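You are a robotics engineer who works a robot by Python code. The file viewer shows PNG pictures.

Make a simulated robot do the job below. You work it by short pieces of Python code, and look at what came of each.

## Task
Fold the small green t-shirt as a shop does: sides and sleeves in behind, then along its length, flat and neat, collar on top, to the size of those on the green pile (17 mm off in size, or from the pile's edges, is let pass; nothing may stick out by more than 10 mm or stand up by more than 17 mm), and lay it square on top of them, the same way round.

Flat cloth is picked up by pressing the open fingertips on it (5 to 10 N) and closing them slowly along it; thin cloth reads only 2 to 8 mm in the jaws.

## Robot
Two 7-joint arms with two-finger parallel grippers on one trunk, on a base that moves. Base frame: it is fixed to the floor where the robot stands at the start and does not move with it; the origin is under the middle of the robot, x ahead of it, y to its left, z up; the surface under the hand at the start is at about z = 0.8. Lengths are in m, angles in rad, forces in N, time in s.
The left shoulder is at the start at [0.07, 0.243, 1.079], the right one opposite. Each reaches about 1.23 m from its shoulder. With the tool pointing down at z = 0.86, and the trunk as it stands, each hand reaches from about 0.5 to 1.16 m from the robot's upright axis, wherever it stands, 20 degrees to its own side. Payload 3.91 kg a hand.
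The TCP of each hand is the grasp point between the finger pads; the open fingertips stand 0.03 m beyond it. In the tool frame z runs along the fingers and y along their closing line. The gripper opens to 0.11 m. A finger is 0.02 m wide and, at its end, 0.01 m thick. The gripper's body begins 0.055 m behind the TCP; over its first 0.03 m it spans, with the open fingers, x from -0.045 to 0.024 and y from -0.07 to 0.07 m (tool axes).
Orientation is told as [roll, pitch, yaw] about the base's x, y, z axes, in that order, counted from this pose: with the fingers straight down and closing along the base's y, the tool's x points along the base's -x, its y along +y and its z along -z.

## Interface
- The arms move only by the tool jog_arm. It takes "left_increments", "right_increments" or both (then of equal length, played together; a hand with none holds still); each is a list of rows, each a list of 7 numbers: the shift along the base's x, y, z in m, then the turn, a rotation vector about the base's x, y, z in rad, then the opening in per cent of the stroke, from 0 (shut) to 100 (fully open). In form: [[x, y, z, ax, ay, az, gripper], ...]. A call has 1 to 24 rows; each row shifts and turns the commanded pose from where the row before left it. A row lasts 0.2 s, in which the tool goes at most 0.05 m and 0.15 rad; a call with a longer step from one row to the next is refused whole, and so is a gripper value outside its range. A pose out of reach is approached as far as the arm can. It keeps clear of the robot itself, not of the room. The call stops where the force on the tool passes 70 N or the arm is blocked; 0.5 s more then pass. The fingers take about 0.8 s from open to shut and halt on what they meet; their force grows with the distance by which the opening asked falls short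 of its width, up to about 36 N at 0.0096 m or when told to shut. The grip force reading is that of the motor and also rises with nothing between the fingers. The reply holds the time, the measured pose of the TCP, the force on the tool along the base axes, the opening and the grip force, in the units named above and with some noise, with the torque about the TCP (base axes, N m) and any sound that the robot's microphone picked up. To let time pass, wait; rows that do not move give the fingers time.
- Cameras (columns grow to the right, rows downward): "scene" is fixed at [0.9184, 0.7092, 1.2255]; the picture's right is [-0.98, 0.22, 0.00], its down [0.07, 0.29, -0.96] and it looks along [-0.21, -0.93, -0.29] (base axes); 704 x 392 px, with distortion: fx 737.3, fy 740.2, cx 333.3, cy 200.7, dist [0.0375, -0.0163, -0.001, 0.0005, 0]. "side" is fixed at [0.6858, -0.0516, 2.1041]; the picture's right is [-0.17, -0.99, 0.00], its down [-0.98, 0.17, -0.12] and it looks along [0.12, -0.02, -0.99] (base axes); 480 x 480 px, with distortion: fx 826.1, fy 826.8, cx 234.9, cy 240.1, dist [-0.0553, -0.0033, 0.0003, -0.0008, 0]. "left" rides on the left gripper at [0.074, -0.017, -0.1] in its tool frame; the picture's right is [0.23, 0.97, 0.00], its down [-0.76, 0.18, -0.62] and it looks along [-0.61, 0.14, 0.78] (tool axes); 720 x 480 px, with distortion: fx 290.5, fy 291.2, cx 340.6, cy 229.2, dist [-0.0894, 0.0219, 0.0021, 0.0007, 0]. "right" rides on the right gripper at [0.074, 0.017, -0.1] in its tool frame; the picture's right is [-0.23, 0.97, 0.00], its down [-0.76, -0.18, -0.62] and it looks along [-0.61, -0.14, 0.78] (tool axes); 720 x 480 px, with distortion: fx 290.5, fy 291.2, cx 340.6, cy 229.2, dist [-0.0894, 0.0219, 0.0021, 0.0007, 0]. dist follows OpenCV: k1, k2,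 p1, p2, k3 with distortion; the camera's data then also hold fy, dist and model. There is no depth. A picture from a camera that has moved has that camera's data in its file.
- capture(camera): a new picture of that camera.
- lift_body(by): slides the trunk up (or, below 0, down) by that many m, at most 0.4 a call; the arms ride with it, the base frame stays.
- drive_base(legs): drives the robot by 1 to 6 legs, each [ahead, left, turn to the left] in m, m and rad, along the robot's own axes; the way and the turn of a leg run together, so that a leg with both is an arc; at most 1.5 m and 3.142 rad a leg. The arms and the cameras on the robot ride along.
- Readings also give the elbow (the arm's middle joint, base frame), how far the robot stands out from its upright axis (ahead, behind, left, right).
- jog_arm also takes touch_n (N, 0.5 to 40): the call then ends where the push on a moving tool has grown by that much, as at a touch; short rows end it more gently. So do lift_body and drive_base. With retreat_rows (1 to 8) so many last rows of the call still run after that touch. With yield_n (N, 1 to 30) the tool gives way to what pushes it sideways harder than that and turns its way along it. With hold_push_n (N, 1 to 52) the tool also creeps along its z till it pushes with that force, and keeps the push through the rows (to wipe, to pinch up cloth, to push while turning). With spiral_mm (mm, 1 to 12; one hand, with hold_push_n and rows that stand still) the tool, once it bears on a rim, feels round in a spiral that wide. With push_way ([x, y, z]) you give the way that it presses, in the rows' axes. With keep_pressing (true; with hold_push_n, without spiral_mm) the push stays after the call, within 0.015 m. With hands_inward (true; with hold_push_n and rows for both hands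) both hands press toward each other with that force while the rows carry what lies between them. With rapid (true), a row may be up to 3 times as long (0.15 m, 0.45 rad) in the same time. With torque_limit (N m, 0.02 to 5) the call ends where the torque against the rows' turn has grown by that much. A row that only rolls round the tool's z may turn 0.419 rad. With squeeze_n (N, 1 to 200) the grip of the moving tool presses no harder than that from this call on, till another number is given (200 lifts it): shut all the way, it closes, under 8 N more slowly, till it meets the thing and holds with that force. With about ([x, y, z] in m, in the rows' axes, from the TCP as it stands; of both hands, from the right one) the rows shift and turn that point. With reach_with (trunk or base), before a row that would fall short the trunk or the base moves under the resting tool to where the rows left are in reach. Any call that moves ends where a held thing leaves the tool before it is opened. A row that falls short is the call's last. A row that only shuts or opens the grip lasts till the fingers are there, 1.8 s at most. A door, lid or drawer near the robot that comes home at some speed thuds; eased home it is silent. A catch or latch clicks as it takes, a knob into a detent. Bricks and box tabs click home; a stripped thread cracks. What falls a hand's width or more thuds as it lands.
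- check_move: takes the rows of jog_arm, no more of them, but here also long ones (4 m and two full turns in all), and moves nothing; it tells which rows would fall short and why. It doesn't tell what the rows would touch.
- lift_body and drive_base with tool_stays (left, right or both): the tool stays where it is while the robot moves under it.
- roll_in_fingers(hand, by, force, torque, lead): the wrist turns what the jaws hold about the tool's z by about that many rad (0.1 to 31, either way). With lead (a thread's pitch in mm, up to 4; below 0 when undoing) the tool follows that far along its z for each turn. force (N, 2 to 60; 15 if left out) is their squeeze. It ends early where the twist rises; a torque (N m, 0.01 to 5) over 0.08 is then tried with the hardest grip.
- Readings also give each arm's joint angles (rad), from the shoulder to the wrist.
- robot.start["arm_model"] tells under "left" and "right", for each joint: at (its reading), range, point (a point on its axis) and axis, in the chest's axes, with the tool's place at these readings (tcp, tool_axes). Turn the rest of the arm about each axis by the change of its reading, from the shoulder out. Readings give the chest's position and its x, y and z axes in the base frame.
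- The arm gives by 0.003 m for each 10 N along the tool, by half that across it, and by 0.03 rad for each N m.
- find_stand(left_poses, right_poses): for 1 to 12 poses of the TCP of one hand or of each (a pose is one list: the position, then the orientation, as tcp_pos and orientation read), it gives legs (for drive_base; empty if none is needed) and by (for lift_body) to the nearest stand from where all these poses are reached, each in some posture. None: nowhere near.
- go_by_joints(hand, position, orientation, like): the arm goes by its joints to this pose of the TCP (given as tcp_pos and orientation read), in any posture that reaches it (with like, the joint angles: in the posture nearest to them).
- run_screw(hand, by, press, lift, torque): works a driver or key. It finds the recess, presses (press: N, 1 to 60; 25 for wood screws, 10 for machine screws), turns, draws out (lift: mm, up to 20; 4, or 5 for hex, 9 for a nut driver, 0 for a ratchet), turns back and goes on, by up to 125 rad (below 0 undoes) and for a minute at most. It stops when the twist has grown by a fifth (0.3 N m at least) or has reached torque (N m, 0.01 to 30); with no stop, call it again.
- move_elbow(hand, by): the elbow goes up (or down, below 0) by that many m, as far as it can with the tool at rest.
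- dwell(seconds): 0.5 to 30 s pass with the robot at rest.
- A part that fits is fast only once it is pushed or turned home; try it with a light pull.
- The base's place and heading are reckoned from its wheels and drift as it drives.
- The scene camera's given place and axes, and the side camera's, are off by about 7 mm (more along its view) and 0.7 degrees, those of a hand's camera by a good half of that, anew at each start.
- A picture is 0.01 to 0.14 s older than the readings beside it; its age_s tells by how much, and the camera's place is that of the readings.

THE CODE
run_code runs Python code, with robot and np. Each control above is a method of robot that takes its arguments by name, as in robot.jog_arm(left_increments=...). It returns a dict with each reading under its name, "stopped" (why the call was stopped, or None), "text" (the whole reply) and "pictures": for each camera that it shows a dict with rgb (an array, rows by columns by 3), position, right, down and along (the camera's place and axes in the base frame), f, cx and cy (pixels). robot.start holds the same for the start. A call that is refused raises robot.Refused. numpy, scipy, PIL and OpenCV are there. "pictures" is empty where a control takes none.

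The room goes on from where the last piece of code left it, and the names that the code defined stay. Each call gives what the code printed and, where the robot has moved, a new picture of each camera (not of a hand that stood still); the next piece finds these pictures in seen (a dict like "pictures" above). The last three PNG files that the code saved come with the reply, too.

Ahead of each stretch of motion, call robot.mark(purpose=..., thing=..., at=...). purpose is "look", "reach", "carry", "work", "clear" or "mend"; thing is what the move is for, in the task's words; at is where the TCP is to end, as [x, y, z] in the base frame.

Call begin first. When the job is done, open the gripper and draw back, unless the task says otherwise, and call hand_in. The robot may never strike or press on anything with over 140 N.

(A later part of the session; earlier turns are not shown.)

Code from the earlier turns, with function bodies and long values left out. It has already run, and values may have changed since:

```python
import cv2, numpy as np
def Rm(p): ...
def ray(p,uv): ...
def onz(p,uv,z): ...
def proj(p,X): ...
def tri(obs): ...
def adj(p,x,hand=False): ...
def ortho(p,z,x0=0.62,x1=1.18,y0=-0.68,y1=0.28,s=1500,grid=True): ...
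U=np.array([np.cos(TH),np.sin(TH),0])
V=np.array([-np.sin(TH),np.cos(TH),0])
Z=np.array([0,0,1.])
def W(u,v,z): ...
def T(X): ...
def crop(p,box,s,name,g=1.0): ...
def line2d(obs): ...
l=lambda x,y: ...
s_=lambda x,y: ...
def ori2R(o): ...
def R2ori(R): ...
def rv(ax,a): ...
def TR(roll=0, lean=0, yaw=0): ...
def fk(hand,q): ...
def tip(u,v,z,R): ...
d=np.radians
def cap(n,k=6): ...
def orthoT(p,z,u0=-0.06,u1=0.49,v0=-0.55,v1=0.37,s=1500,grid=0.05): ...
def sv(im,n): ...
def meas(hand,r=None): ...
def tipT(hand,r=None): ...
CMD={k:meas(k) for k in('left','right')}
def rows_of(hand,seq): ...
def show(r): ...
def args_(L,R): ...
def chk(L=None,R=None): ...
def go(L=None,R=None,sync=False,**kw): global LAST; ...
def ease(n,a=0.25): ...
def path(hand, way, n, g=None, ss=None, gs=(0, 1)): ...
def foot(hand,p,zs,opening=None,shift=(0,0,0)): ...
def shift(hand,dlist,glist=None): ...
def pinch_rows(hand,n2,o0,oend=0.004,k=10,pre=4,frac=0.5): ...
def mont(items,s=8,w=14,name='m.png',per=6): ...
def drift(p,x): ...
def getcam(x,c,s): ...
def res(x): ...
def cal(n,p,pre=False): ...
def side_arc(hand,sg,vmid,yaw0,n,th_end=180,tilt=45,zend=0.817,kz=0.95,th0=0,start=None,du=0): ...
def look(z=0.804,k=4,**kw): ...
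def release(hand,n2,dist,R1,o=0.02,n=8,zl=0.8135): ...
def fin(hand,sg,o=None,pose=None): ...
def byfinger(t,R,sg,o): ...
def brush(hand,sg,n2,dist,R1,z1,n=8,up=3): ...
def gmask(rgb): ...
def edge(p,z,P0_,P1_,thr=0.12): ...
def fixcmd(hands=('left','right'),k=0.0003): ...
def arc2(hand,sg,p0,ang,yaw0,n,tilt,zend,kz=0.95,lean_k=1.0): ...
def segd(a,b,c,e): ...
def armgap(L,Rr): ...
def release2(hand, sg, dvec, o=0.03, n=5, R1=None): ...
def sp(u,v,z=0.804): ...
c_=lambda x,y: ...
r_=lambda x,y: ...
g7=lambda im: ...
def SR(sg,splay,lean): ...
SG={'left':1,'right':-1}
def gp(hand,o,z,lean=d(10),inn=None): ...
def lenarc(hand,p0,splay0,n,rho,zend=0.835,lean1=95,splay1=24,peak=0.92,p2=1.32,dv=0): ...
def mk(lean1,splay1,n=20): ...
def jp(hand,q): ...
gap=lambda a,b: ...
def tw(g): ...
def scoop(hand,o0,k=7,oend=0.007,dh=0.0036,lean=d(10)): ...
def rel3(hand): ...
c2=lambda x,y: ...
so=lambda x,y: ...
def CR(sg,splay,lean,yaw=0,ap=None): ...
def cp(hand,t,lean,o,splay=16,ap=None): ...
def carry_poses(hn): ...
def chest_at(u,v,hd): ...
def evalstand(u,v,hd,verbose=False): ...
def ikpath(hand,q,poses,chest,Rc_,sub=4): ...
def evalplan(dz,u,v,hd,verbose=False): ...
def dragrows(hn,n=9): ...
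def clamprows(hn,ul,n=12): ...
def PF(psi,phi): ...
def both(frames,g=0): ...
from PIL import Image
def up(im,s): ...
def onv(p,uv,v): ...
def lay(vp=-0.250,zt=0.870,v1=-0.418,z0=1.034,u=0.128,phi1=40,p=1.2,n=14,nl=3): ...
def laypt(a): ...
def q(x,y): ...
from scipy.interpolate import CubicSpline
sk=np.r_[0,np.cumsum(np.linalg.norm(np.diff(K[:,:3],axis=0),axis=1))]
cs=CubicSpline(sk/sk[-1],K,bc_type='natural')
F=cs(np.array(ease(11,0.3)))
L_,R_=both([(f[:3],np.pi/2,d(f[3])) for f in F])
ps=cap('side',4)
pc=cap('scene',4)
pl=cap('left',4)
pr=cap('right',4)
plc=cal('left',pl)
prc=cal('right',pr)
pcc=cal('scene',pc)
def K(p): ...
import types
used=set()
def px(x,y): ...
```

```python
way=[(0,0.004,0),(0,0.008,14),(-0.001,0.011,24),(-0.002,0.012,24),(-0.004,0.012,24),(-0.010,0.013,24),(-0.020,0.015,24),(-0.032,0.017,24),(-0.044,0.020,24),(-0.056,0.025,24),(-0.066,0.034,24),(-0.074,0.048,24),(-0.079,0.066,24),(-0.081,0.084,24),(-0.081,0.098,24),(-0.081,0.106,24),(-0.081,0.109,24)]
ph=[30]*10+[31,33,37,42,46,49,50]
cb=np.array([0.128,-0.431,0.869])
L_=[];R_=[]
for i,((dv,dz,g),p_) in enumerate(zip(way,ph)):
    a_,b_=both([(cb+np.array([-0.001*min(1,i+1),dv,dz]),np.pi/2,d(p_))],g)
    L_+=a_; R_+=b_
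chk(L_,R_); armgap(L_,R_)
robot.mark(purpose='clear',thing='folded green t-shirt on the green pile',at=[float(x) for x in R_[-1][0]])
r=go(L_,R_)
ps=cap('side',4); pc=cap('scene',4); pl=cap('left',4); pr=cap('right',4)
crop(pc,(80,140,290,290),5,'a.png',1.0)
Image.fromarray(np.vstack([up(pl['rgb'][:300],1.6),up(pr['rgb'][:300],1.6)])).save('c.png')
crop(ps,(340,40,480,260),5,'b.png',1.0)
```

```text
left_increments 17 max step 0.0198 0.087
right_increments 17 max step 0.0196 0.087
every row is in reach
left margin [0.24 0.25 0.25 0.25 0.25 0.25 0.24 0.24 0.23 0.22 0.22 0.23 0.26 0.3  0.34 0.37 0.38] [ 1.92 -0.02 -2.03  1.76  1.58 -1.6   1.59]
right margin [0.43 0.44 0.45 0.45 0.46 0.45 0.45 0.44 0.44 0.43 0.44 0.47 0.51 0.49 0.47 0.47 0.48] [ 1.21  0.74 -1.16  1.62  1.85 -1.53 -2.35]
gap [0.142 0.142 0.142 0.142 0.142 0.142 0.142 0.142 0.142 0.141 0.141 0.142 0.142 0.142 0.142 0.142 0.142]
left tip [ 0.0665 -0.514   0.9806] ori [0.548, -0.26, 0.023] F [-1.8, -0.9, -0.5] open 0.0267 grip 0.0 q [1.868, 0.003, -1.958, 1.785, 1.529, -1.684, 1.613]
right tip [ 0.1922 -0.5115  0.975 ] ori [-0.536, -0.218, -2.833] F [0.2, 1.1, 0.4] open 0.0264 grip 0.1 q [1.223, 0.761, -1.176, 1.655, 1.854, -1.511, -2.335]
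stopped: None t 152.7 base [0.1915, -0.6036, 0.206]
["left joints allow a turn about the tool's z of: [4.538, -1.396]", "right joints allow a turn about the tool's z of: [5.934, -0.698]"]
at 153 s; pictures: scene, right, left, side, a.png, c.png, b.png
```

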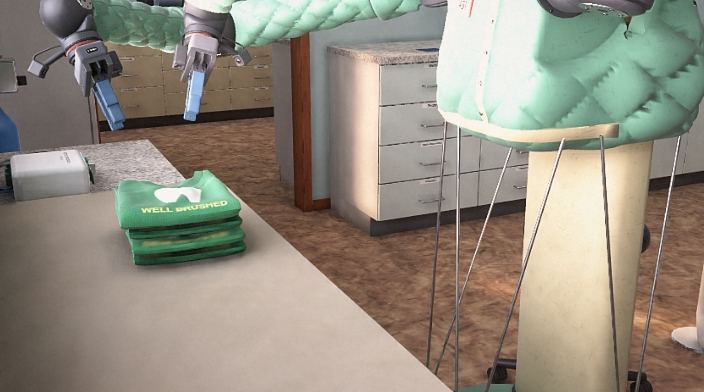

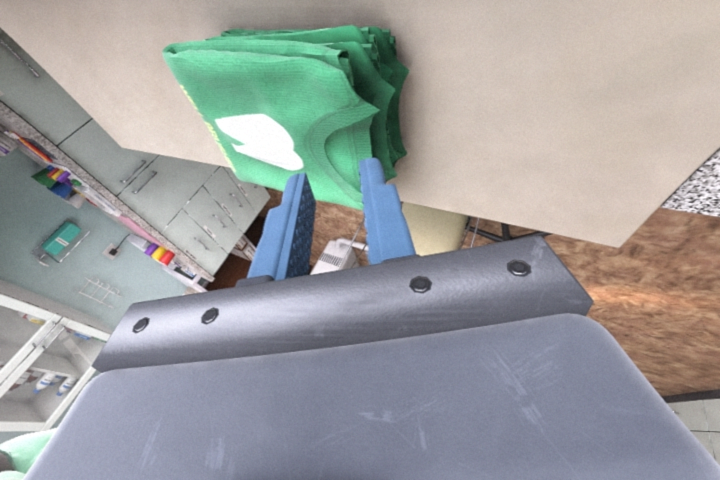

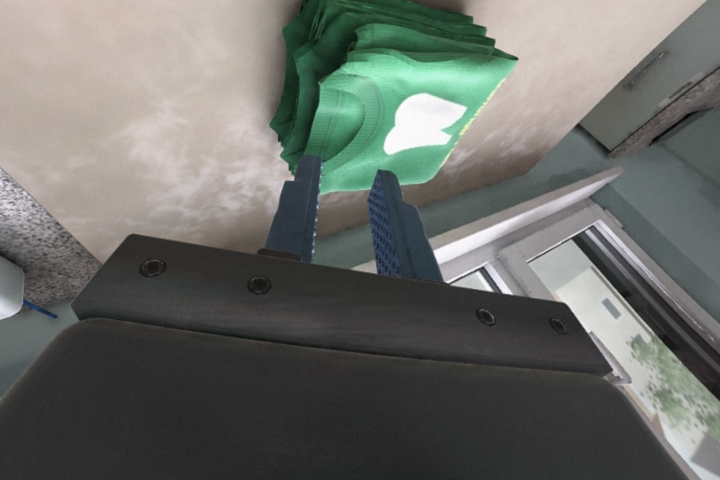

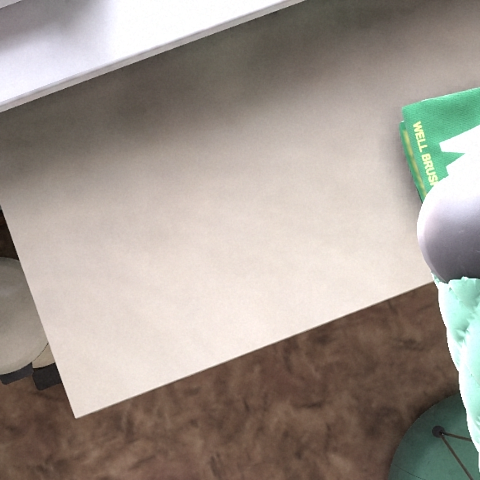

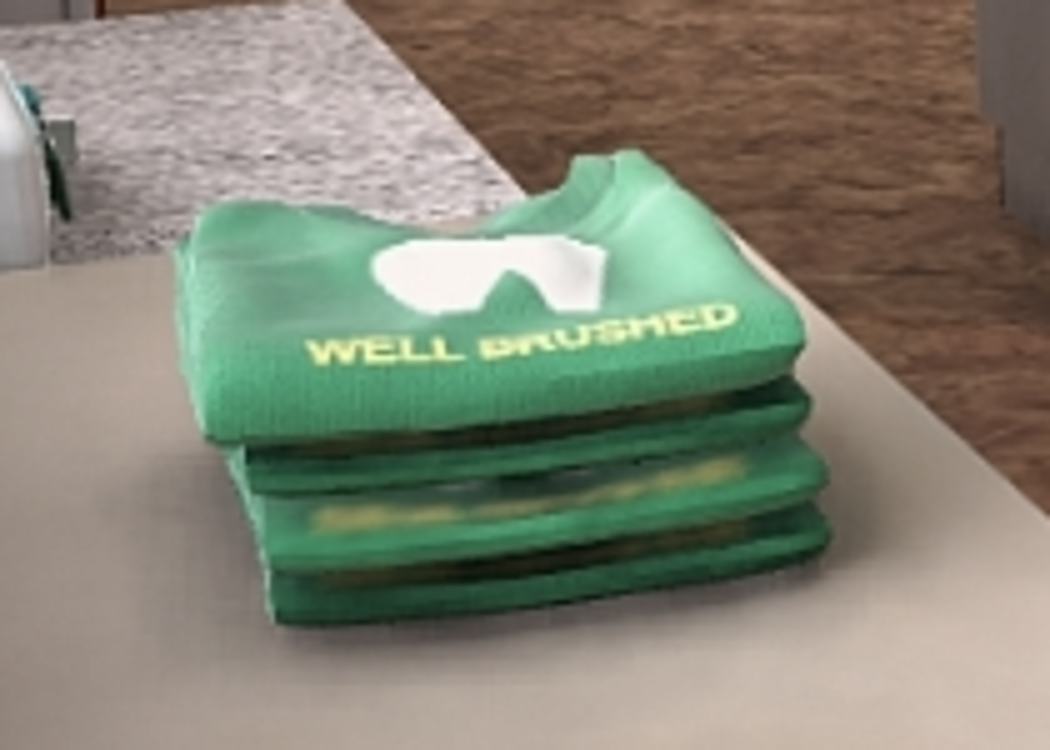

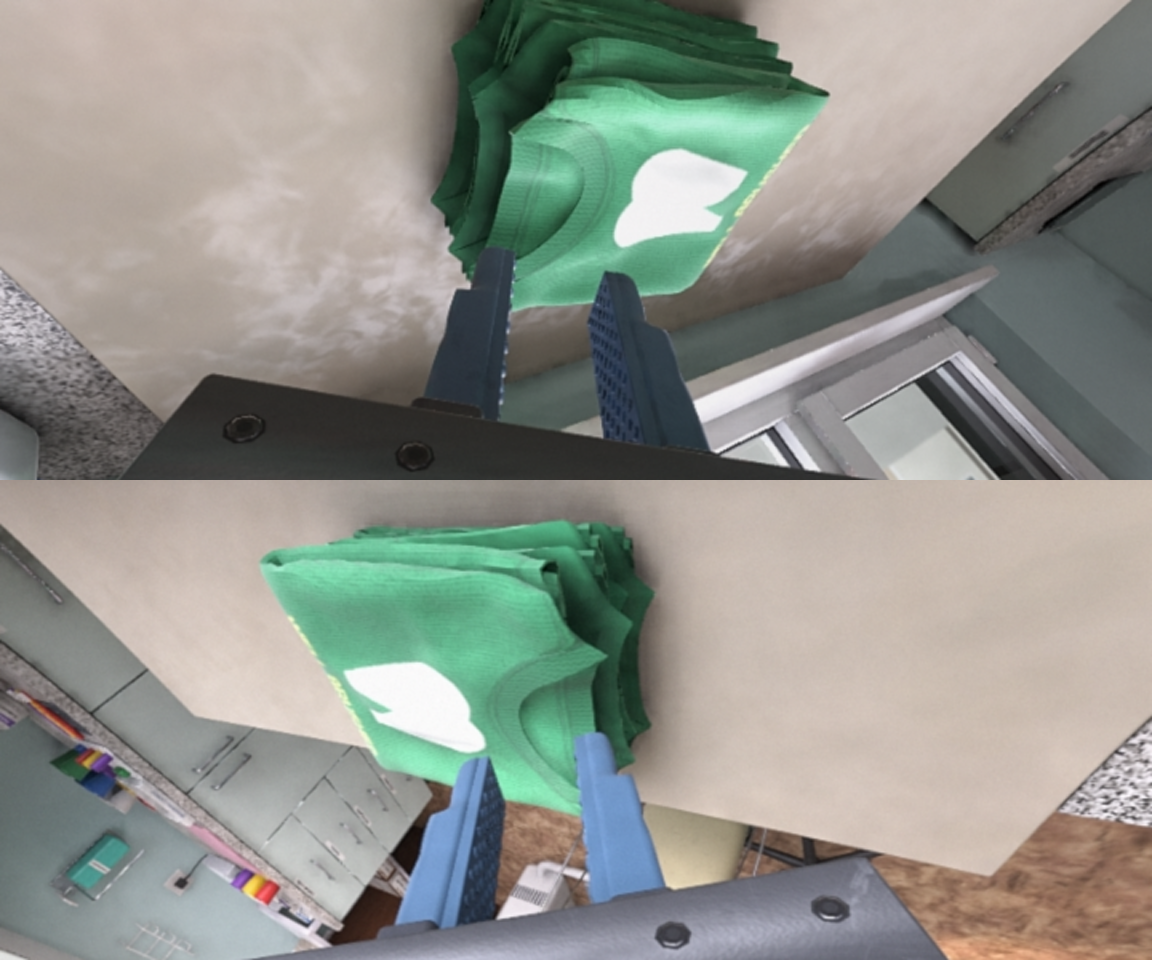

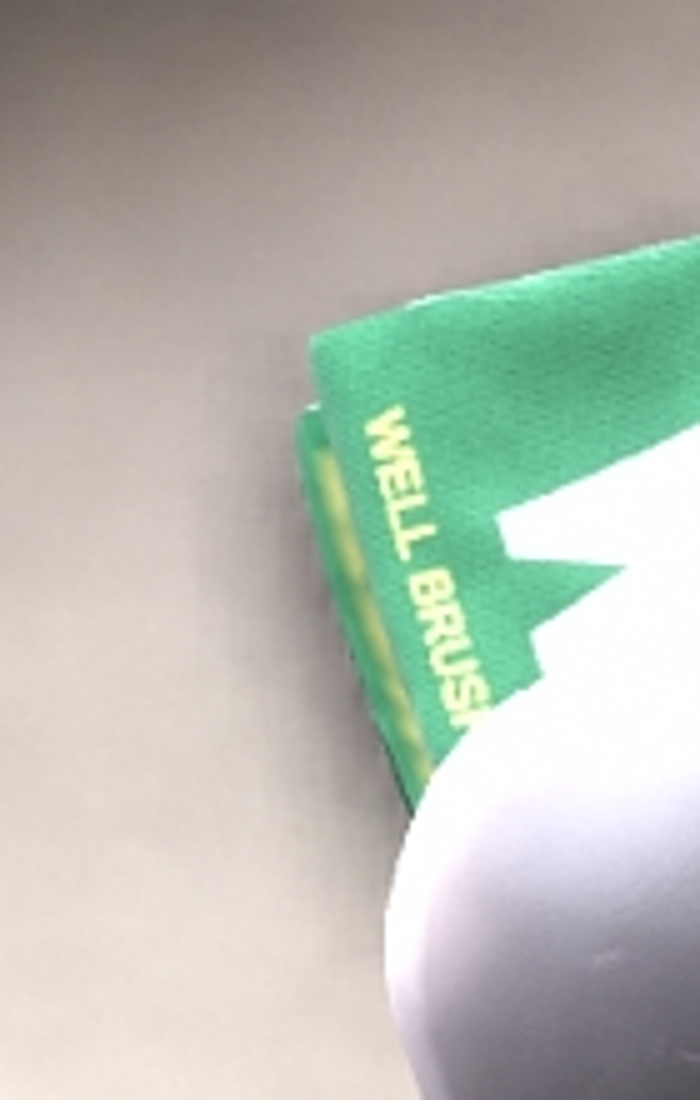

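```python
ps=cap('side',8); pc=cap('scene',8); pl=cap('left',8); pr=cap('right',8)
M3=dict(l=pl,r=pr,s=ps,c=pc)
plc=cal('left',pl); prc=cal('right',pr); pcc=cal('scene',pc); psc=cal('side',ps)
crop(pl,(260,0,530,210),5,'a.png',0.75)
crop(pr,(150,10,420,220),5,'b.png',1.2)
crop(pc,(105,155,255,275),9,'c.png',1.0)
```

```text
at 153 s; pictures: a.png, b.png, c.png
```

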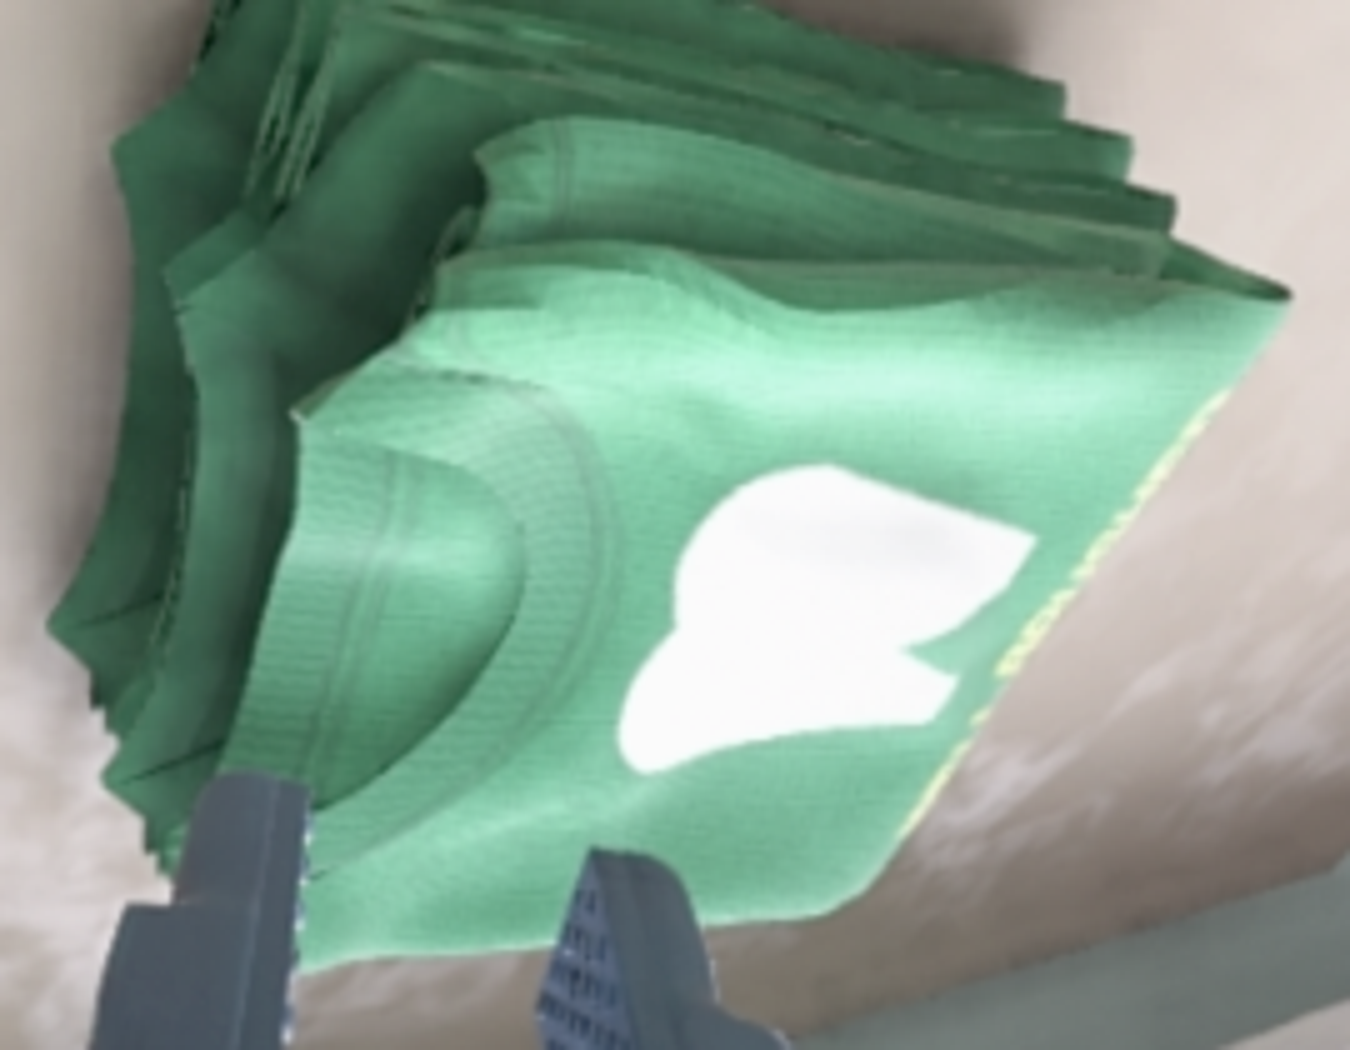

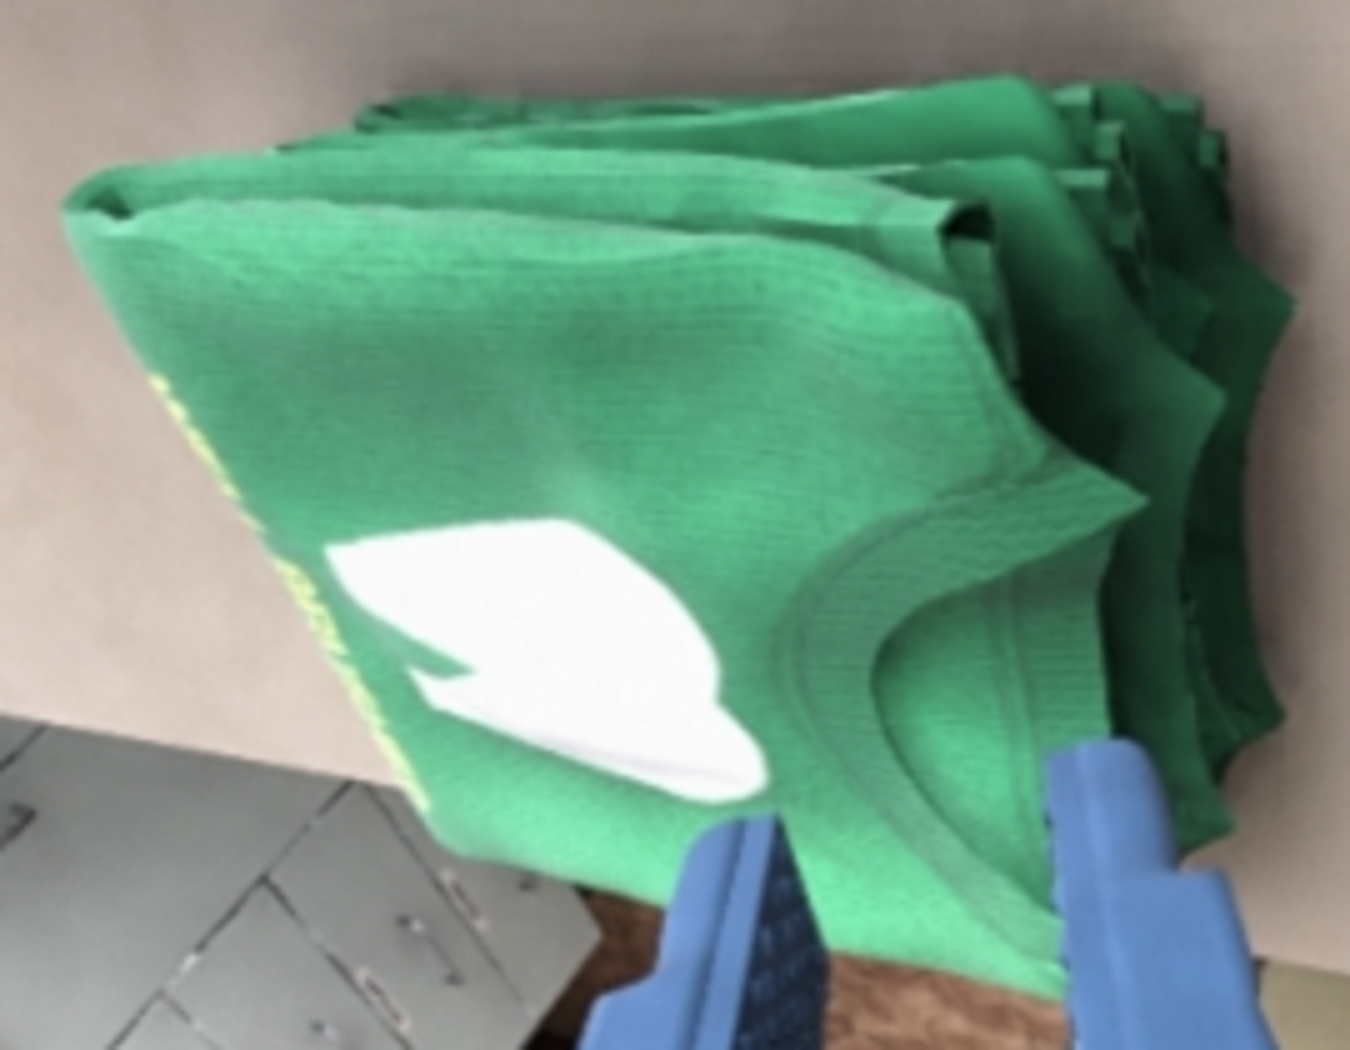

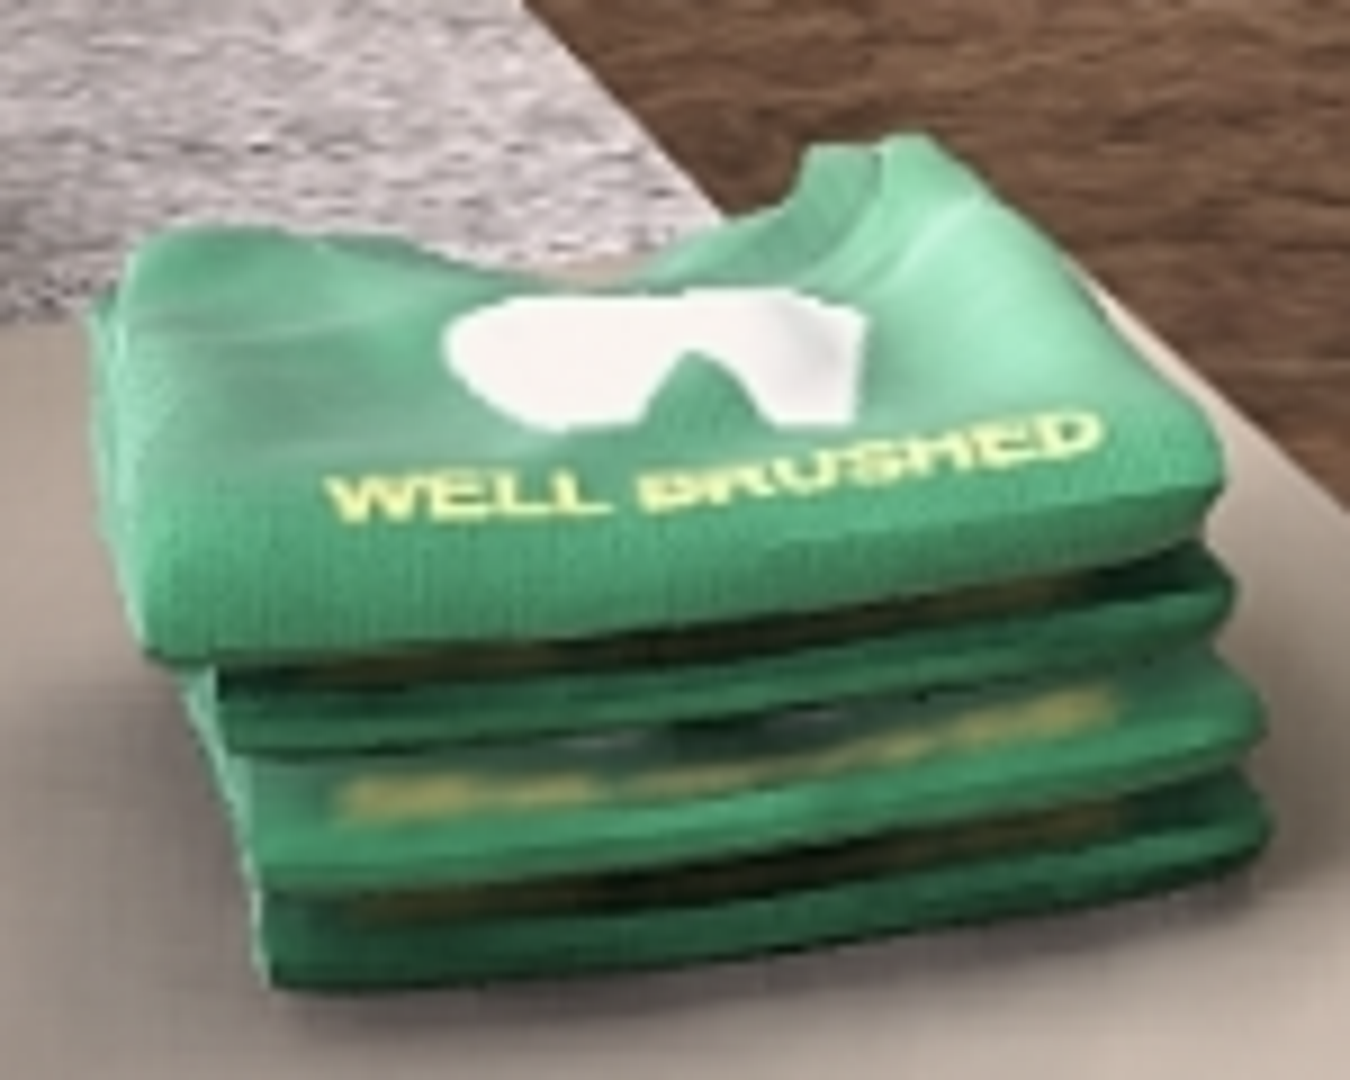

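```python
def Lq(x,y): return (260+(x+0.5)/5-0.5,(y+0.5)/5-0.5)
def Rq(x,y): return (150+(x+0.5)/5-0.5,10+(y+0.5)/5-0.5)
def Cq(x,y): return (105+(x+0.5)/9-0.5,155+(y+0.5)/9-0.5)
def shifted(p,du,dv):
    p2=dict(p); p2['position']=np.array(p['position'])+du*U+dv*V; return p2
pc2=shifted(pcc,-0.004,0.004); ps2=shifted(psc,-0.004,0.004)
def t3(n,obs):
    X,res=tri(obs); print(n,T(np.array(X)).round(4),[np.round(x,1).tolist() for x in res]); return T(np.array(X))
t3('pile near tip',[(plc,Lq(180,310)),(prc,Rq(1232,828))])
t3('pile far tip',[(plc,Lq(103,778)),(prc,Rq(1227,400))])
t3('notch',[(plc,Lq(903,650)),(prc,Rq(473,672))])
t3('notch3',[(plc,Lq(903,650)),(prc,Rq(473,672)),(pc2,Cq(693,350))])
t3('top notch',[(plc,Lq(675,625)),(prc,Rq(717,703))])
t3('near leg',[(plc,Lq(1035,540)),(prc,Rq(437,708))])
t3('near leg c',[(plc,Lq(1035,540)),(pc2,Cq(855,422))])
t3('far leg c',[(prc,Rq(325,548)),(pc2,Cq(545,432))])
t3('near collar tip',[(plc,Lq(298,415)),(pc2,Cq(812,147))])
t3('near shoulder',[(plc,Lq(440,268)),(pc2,Cq(920,135))])
t3('near hump',[(plc,Lq(680,262)),(pc2,Cq(985,192))])
t3('near fold',[(plc,Lq(1290,295)),(pc2,Cq(1222,460))])
t3('far collar tip',[(prc,Rq(1147,497)),(pc2,Cq(410,243))])
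t3('far shoulder',[(prc,Rq(958,300)),(pc2,Cq(195,224))])
t3('far shoulder b',[(prc,Rq(830,250)),(pc2,Cq(140,242))])
t3('far hem',[(prc,Rq(985,205)),(pc2,Cq(90,305))])
t3('far fold',[(prc,Rq(63,210)),(pc2,Cq(135,600))])
t3('pile near fold',[(plc,Lq(1175,197)),(pc2,Cq(1235,590))])
t3('pile2 near fold',[(plc,Lq(1132,137)),(pc2,Cq(1268,725))])
t3('pile3 near fold',[(plc,Lq(1063,87)),(pc2,Cq(1272,830))])
def Sq(x,y): return (340+(x+0.5)/5-0.5,40+(y+0.5)/5-0.5)
t3('far fold s',[(ps2,Sq(311,342)),(pc2,Cq(135,600))])
t3('pile far fold s',[(ps2,Sq(298,412)),(pc2,Cq(222,730))])
t3('far leg s',[(ps2,Sq(497,513)),(pc2,Cq(545,432)),(prc,Rq(325,548))])
for n,p,a,z in [('near hem',plc,Lq(478,155),0.875),('near lower mid',plc,Lq(580,118),0.865),('pile near sh',plc,Lq(425,65),0.85),('pile far sh',prc,Rq(1020,158),0.85),('pile far hem',prc,Rq(1108,172),0.843),('far lower mid',prc,Rq(640,152),0.868)]:
    print(n,T(np.array(onz(p,a,z)).reshape(3)).round(4))
```

```text
pile near tip [ 0.075  -0.49    0.8508] [[0.7, 0.1], [0.6, -0.1]]
pile far tip [ 0.1721 -0.4974  0.8499] [[0.4, 0.0], [0.5, -0.1]]
notch [ 0.1301 -0.3358  0.8925] [[0.2, 0.1], [0.2, -0.1]]
notch3 [ 0.1293 -0.3358  0.8927] [[0.7, -0.3], [0.5, 0.6], [-0.7, 0.3]]
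top notch [ 0.1227 -0.3951  0.8842] [[0.7, 0.3], [0.7, -0.3]]
near leg [ 0.1096 -0.3039  0.8856] [[-0.1, -0.0], [-0.1, 0.0]]
near leg c [ 0.1081 -0.305   0.8863] [[0.4, -0.7], [-0.5, -0.1]]
far leg c [ 0.1594 -0.3079  0.8903] [[-0.0, -0.6], [0.3, -0.2]]
near collar tip [ 0.071 -0.487  0.887] [[0.0, -0.1], [-0.1, -0.0]]
near shoulder [ 0.0508 -0.4717  0.8905] [[-1.0, 3.1], [1.1, 0.3]]
near hump [ 0.0496 -0.4307  0.8893] [[-0.6, 1.4], [0.6, 0.1]]
near fold [ 0.0543 -0.2669  0.8834] [[0.9, -1.1], [-0.8, 0.0]]
far collar tip [ 0.1573 -0.4885  0.8711] [[-0.8, 10.5], [-3.8, 3.0]]
far shoulder [ 0.199  -0.4715  0.8854] [[0.1, 10.4], [-3.5, 2.1]]
far shoulder b [ 0.2099 -0.4552  0.8884] [[0.5, 7.9], [-2.8, 1.5]]
far hem [ 0.2137 -0.474   0.874 ] [[0.1, 1.1], [-0.4, 0.2]]
far fold [ 0.2309 -0.2767  0.8802] [[-0.8, -2.5], [1.4, -0.7]]
pile near fold [ 0.0493 -0.2791  0.8555] [[0.9, -1.1], [-0.7, 0.0]]
pile2 near fold [ 0.0471 -0.271   0.8329] [[1.1, -1.5], [-1.0, 0.1]]
pile3 near fold [ 0.0463 -0.274   0.8122] [[1.1, -1.5], [-1.1, 0.1]]
far fold s [ 0.2304 -0.2749  0.8792] [[-0.2, -1.9], [2.0, 0.3]]
pile far fold s [ 0.2173 -0.2698  0.8564] [[-0.4, -3.1], [3.3, 0.5]]
far leg s [ 0.1583 -0.3053  0.8896] [[0.4, -1.3], [1.4, 0.6], [-0.7, -0.2]]
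near hem [ 0.0409 -0.4596  0.875 ]
near lower mid [ 0.0395 -0.4371  0.865 ]
pile near sh [ 0.0392 -0.4558  0.85  ]
pile far sh [ 0.2109 -0.4678  0.85  ]
pile far hem [ 0.2054 -0.4785  0.843 ]
far lower mid [ 0.2228 -0.4118  0.868 ]
at 153 s; pictures: none, as the robot has not moved
```

```python
def Rside(tilt,yaw,sgn=1):
    U2=np.cos(yaw)*U+np.sin(yaw)*V; V2=-np.sin(yaw)*U+np.cos(yaw)*V
    z=-sgn*np.sin(tilt)*U2-np.cos(tilt)*Z; y=-sgn*V2; return np.column_stack([np.cross(y,z),y,z])
Rr=Rside(d(5),d(-1.5))
print(Rr.round(3))
from scipy.spatial.transform import Rotation as Rot, Slerp
def mid(Ra,Rb,t): return Slerp([0,1],Rot.from_matrix([Ra,Rb]))(t).as_matrix()
R_=path('right',[(np.array([0.243,-0.395,0.935]),mid(CMD['right'][1],Rr,0.8)),(np.array([0.251,-0.347,0.860]),Rr)],14,g=91)
for p_,R2,g in R_: print(T(p_+0.03*R2[:,2]).round(4),g, fin('right',1,g*0.0011,(p_,R2)).round(3),fin('right',-1,g*0.0011,(p_,R2)).round(3))
chk(None,R_)
Lh=[(CMD['left'][0],CMD['left'][1],24)]*14
armgap(Lh,R_)
Rl=Rside(d(12),0,-1); print(Rl.round(3))
L_=path('left',[(np.array([0.03,-0.38,1.0]),Rl)],14,g=60)
chk(L_,R_); armgap(L_,R_)
```

```text
[[ 0.983  0.164 -0.086]
 [ 0.163 -0.986 -0.014]
 [-0.087 -0.    -0.996]]
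[ 0.1952 -0.5055  0.9752] 25.562578253968233 [ 0.195 -0.518  0.968] [ 0.195 -0.493  0.982]
[ 0.2003 -0.4959  0.9747] 28.644429365079308 [ 0.2   -0.51   0.967] [ 0.2   -0.482  0.982]
[ 0.2076 -0.4821  0.9728] 33.24555333333322 [ 0.208 -0.499  0.965] [ 0.208 -0.465  0.981]
[ 0.2163 -0.4649  0.9689] 39.17337301587277 [ 0.216 -0.485  0.961] [ 0.216 -0.445  0.977]
[ 0.2243 -0.4479  0.9633] 45.288452380951945 [ 0.224 -0.472  0.956] [ 0.224 -0.424  0.971]
[ 0.2312 -0.4318  0.9564] 51.40353174603111 [ 0.231 -0.459  0.949] [ 0.231 -0.404  0.963]
[ 0.2369 -0.4165  0.9484] 57.51861111111028 [ 0.237 -0.448  0.942] [ 0.237 -0.385  0.954]
[ 0.2413 -0.402   0.9396] 63.63369047618959 [ 0.241 -0.437  0.935] [ 0.242 -0.367  0.944]
[ 0.2445 -0.3882  0.9295] 69.74876984126938 [ 0.244 -0.426  0.926] [ 0.245 -0.35   0.933]
[ 0.2473 -0.3753  0.9139] 75.86384920634916 [ 0.246 -0.417  0.911] [ 0.248 -0.334  0.917]
[ 0.2494 -0.3636  0.8946] 81.78635142857152 [ 0.248 -0.409  0.893] [ 0.25  -0.319  0.896]
[ 0.2505 -0.3551  0.8777] 86.37684047619052 [ 0.249 -0.403  0.877] [ 0.252 -0.308  0.879]
[ 0.2509 -0.3497  0.866 ] 89.44805666666669 [ 0.25  -0.399  0.866] [ 0.252 -0.3    0.866]
[ 0.251 -0.347  0.86 ] 91.0 [ 0.25  -0.397  0.86 ] [ 0.252 -0.297  0.86 ]
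right_increments 14 max step 0.023 0.063
every row is in reach
left margin [0.38 0.38 0.38 0.38 0.38 0.38 0.38 0.38 0.38 0.38 0.38 0.38 0.38 0.38] [ 1.92 -0.02 -2.03  1.77  1.58 -1.6   1.6 ]
right margin [0.5  0.51 0.52 0.52 0.53 0.53 0.54 0.54 0.54 0.56 0.57 0.58 0.58 0.59] [ 1.49  0.34 -1.72  1.39  1.6  -1.42 -2.06]
gap [0.145 0.151 0.154 0.144 0.135 0.126 0.117 0.109 0.102 0.095 0.089 0.084 0.08  0.079]
[[-0.96  -0.19   0.204]
 [-0.186  0.982  0.039]
 [-0.208  0.    -0.978]]
left_increments 14 max step 0.014 0.049
right_increments 14 max step 0.023 0.063
every row is in reach
left margin [0.38 0.42 0.44 0.47 0.5  0.53 0.54 0.51 0.47 0.44 0.42 0.4  0.38 0.38] [ 1.78  0.52 -1.81  2.14  1.44 -1.36  1.62]
right margin [0.5  0.51 0.52 0.52 0.53 0.53 0.54 0.54 0.54 0.56 0.57 0.58 0.58 0.59] [ 1.49  0.34 -1.72  1.39  1.6  -1.42 -2.06]
gap [0.146 0.152 0.162 0.174 0.186 0.19  0.192 0.194 0.196 0.199 0.2   0.201 0.2   0.2  ]
at 153 s; pictures: scene, side
```

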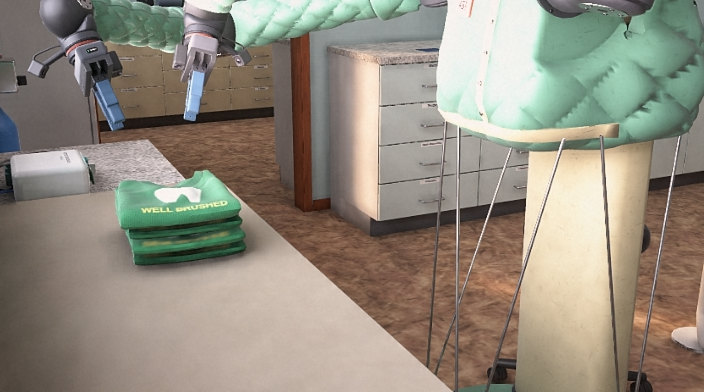

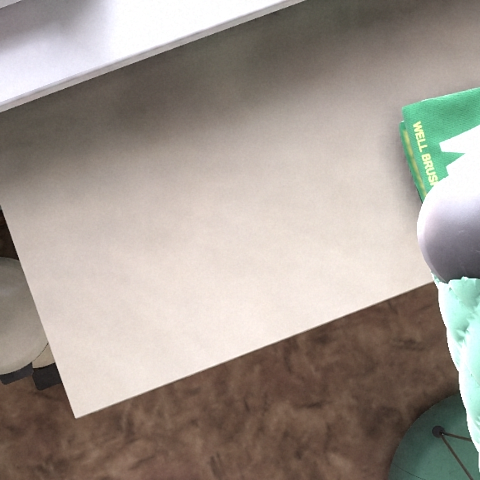

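```python
Rl=Rside(d(2),0,-1)
L_=path('left',[(np.array([0.05,-0.38,1.03]),Rl)],14,g=100)
R_=path('right',[(np.array([0.245,-0.395,0.935]),mid(CMD['right'][1],Rr,0.8)),(np.array([0.252,-0.347,0.861]),Rr)],14,g=91)
chk(L_,R_); armgap(L_,R_)
robot.mark(purpose='reach',thing='far edge of the folded green t-shirt, to square it on the pile',at=[float(x) for x in R_[-1][0]])
r=go(L_,R_)
ps=cap('side',6); pc=cap('scene',6); pl=cap('left',6); pr=cap('right',6)
crop(pc,(85,155,255,275),8,'a.png',1.0)
Image.fromarray(np.vstack([up(pl['rgb'][:300],1.6),up(pr['rgb'][:300],1.6)])).save('c.png')
```

```text
left_increments 14 max step 0.0144 0.054
right_increments 14 max step 0.023 0.063
every row is in reach
left margin [0.38 0.41 0.44 0.47 0.49 0.52 0.54 0.56 0.56 0.54 0.52 0.51 0.5  0.5 ] [ 1.81  0.51 -1.79  2.01  1.68 -1.39  1.46]
right margin [0.5  0.51 0.52 0.52 0.53 0.53 0.54 0.54 0.54 0.56 0.57 0.58 0.58 0.58] [ 1.49  0.34 -1.72  1.38  1.61 -1.42 -2.06]
gap [0.145 0.151 0.16  0.17  0.175 0.174 0.173 0.171 0.17  0.17  0.17  0.17  0.17  0.169]
left tip [ 0.0504 -0.3803  1.0298] ori [0.002, -0.033, 0.19] F [-0.1, 0.0, -0.3] open 0.1076 grip 0.1 q [1.813, 0.504, -1.773, 2.028, 1.682, -1.403, 1.482]
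right tip [ 0.2518 -0.3479  0.8605] ori [-0.003, -0.089, -2.974] F [0.1, 0.1, 0.6] open 0.0983 grip 0.0 q [1.337, 0.367, -1.471, 1.422, 1.424, -1.585, -2.058]
stopped: None t 156.7 base [0.1915, -0.6036, 0.206]
["left joints allow a turn about the tool's z of: [4.363, -1.571]", "right joints allow a turn about the tool's z of: [5.236, -0.873]"]
at 157 s; pictures: scene, right, left, side, a.png, c.png
```

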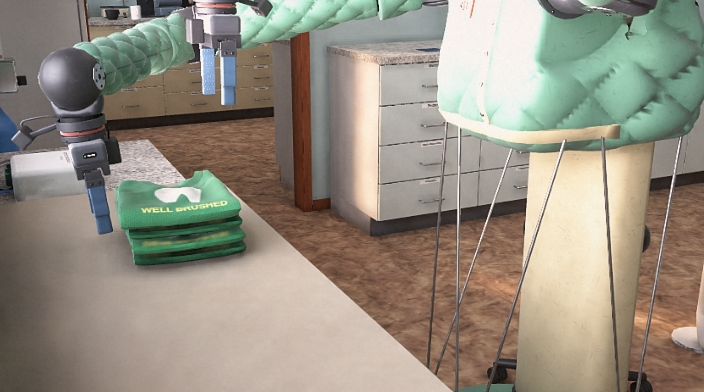

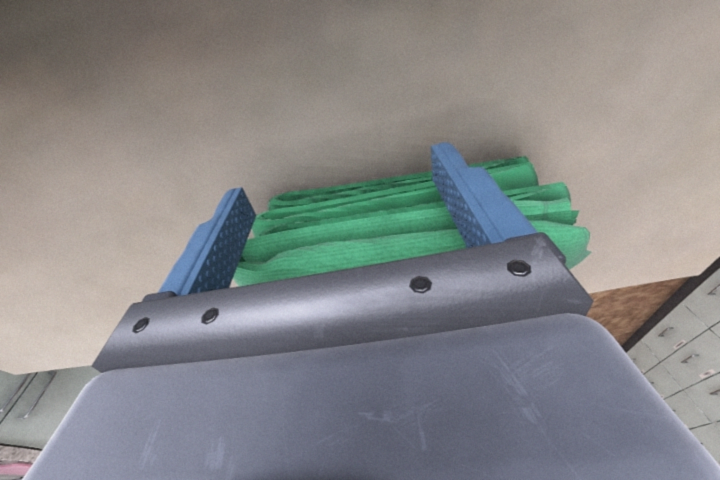

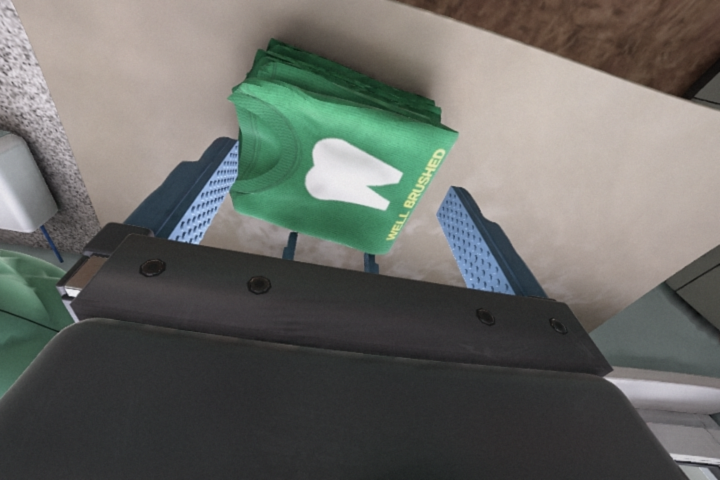

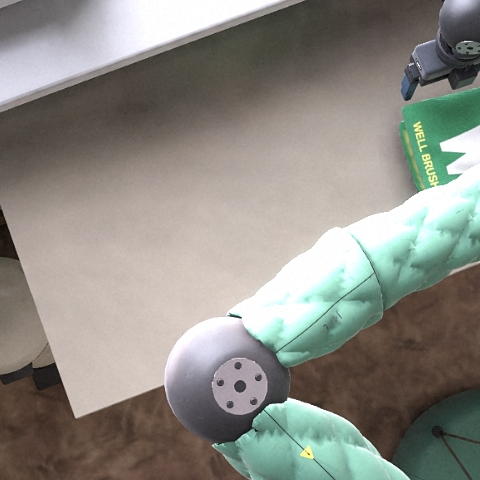

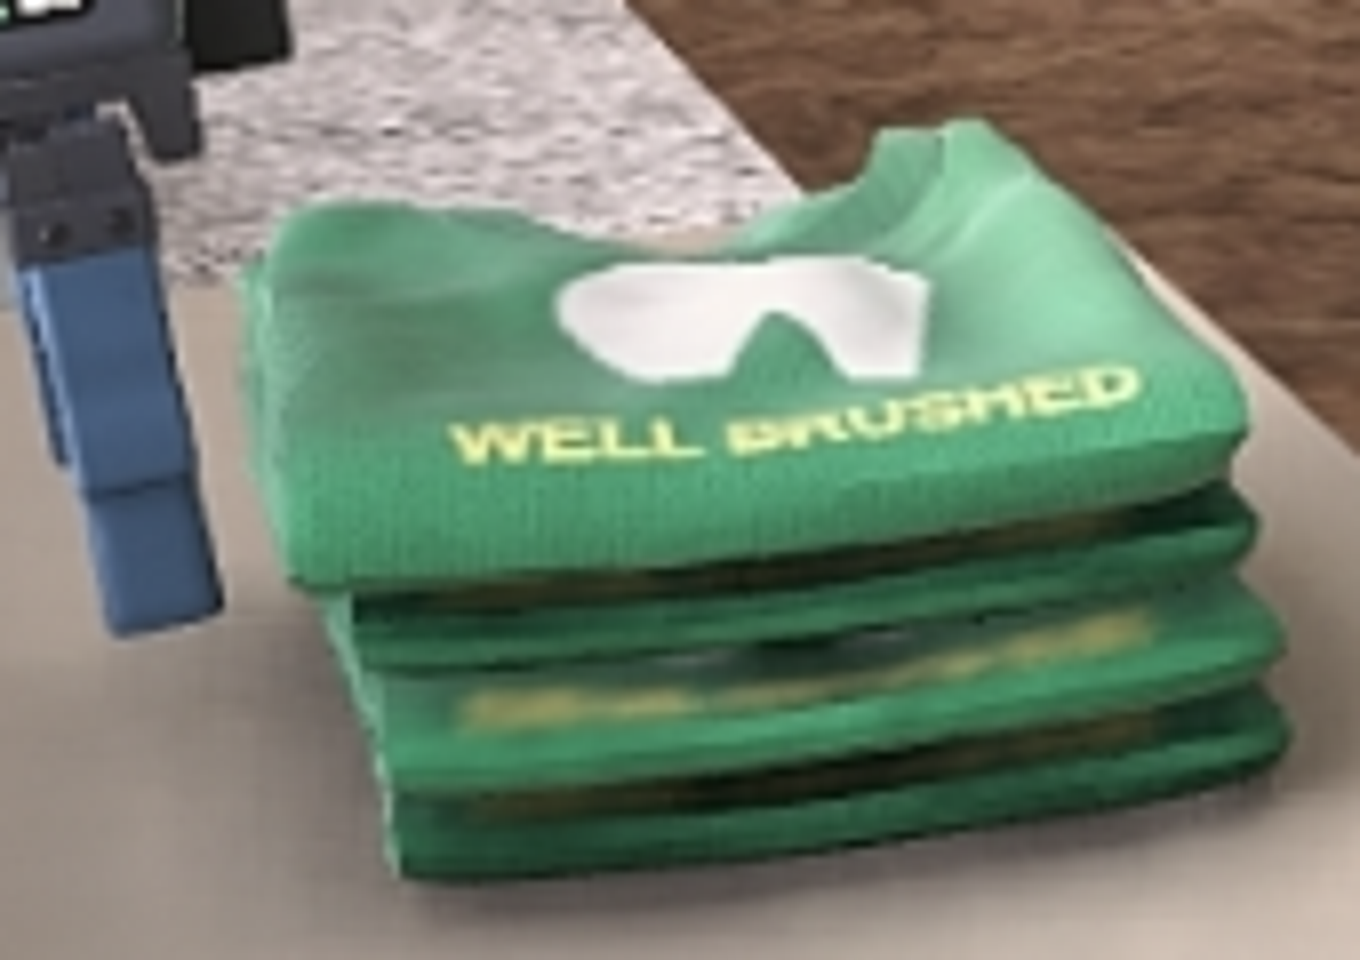

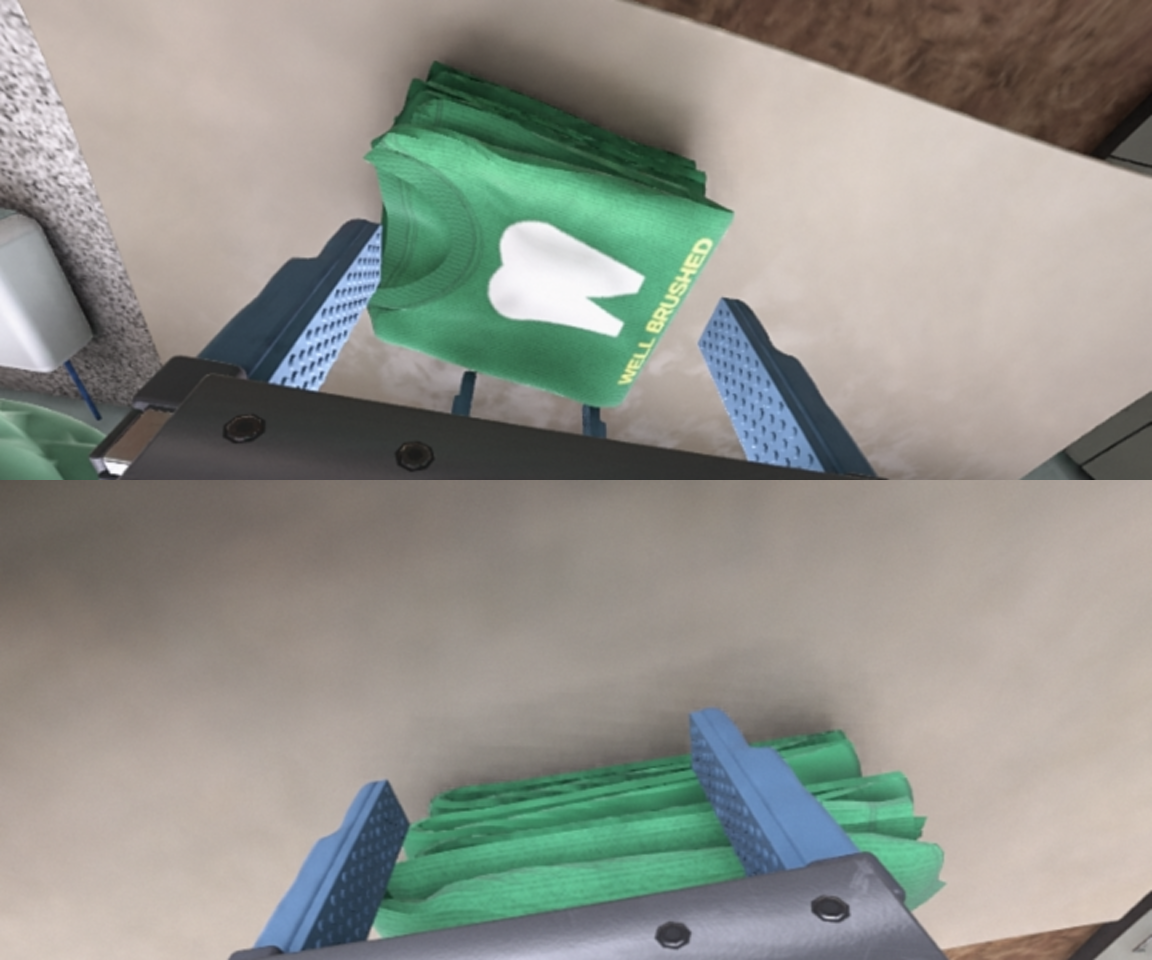

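```python
U2=np.cos(d(-1.5))*U+np.sin(d(-1.5))*V
p0,R0_=CMD['right']
xs=[0.003,0.008,0.0125,0.016,0.0187,0.0203,0.0207,0.0207,0.018,0.013,0.009,0.008]
R_=[(p0-U2*x,R0_,91) for x in xs]
robot.mark(purpose='work',thing='square the folded green t-shirt on the pile',at=[float(x) for x in R_[6][0]])
r=go(None,R_)
ps=cap('side',6); pc=cap('scene',6); pl=cap('left',6); pr=cap('right',6)
crop(pc,(85,155,255,275),8,'a.png',1.0)
Image.fromarray(np.vstack([up(pl['rgb'][:300],1.6),up(pr['rgb'][:300],1.6)])).save('c.png')
crop(ps,(380,60,480,210),8,'b.png',1.0)
```

```text
left tip [ 0.0502 -0.3803  1.0304] ori [0.002, -0.033, 0.19] F [-0.2, 0.0, -0.3] open 0.1076 grip 0.1 q [1.813, 0.504, -1.772, 2.028, 1.682, -1.403, 1.482]
right tip [ 0.2433 -0.3469  0.8609] ori [-0.003, -0.089, -2.974] F [0.1, 0.2, 0.5] open 0.0983 grip 0.0 q [1.332, 0.372, -1.466, 1.445, 1.419, -1.59, -2.042]
stopped: None t 159.5 base [0.1915, -0.6036, 0.206]
["right joints allow a turn about the tool's z of: [5.236, -0.873]"]
at 160 s; pictures: scene, right, side, a.png, c.png, b.png
```

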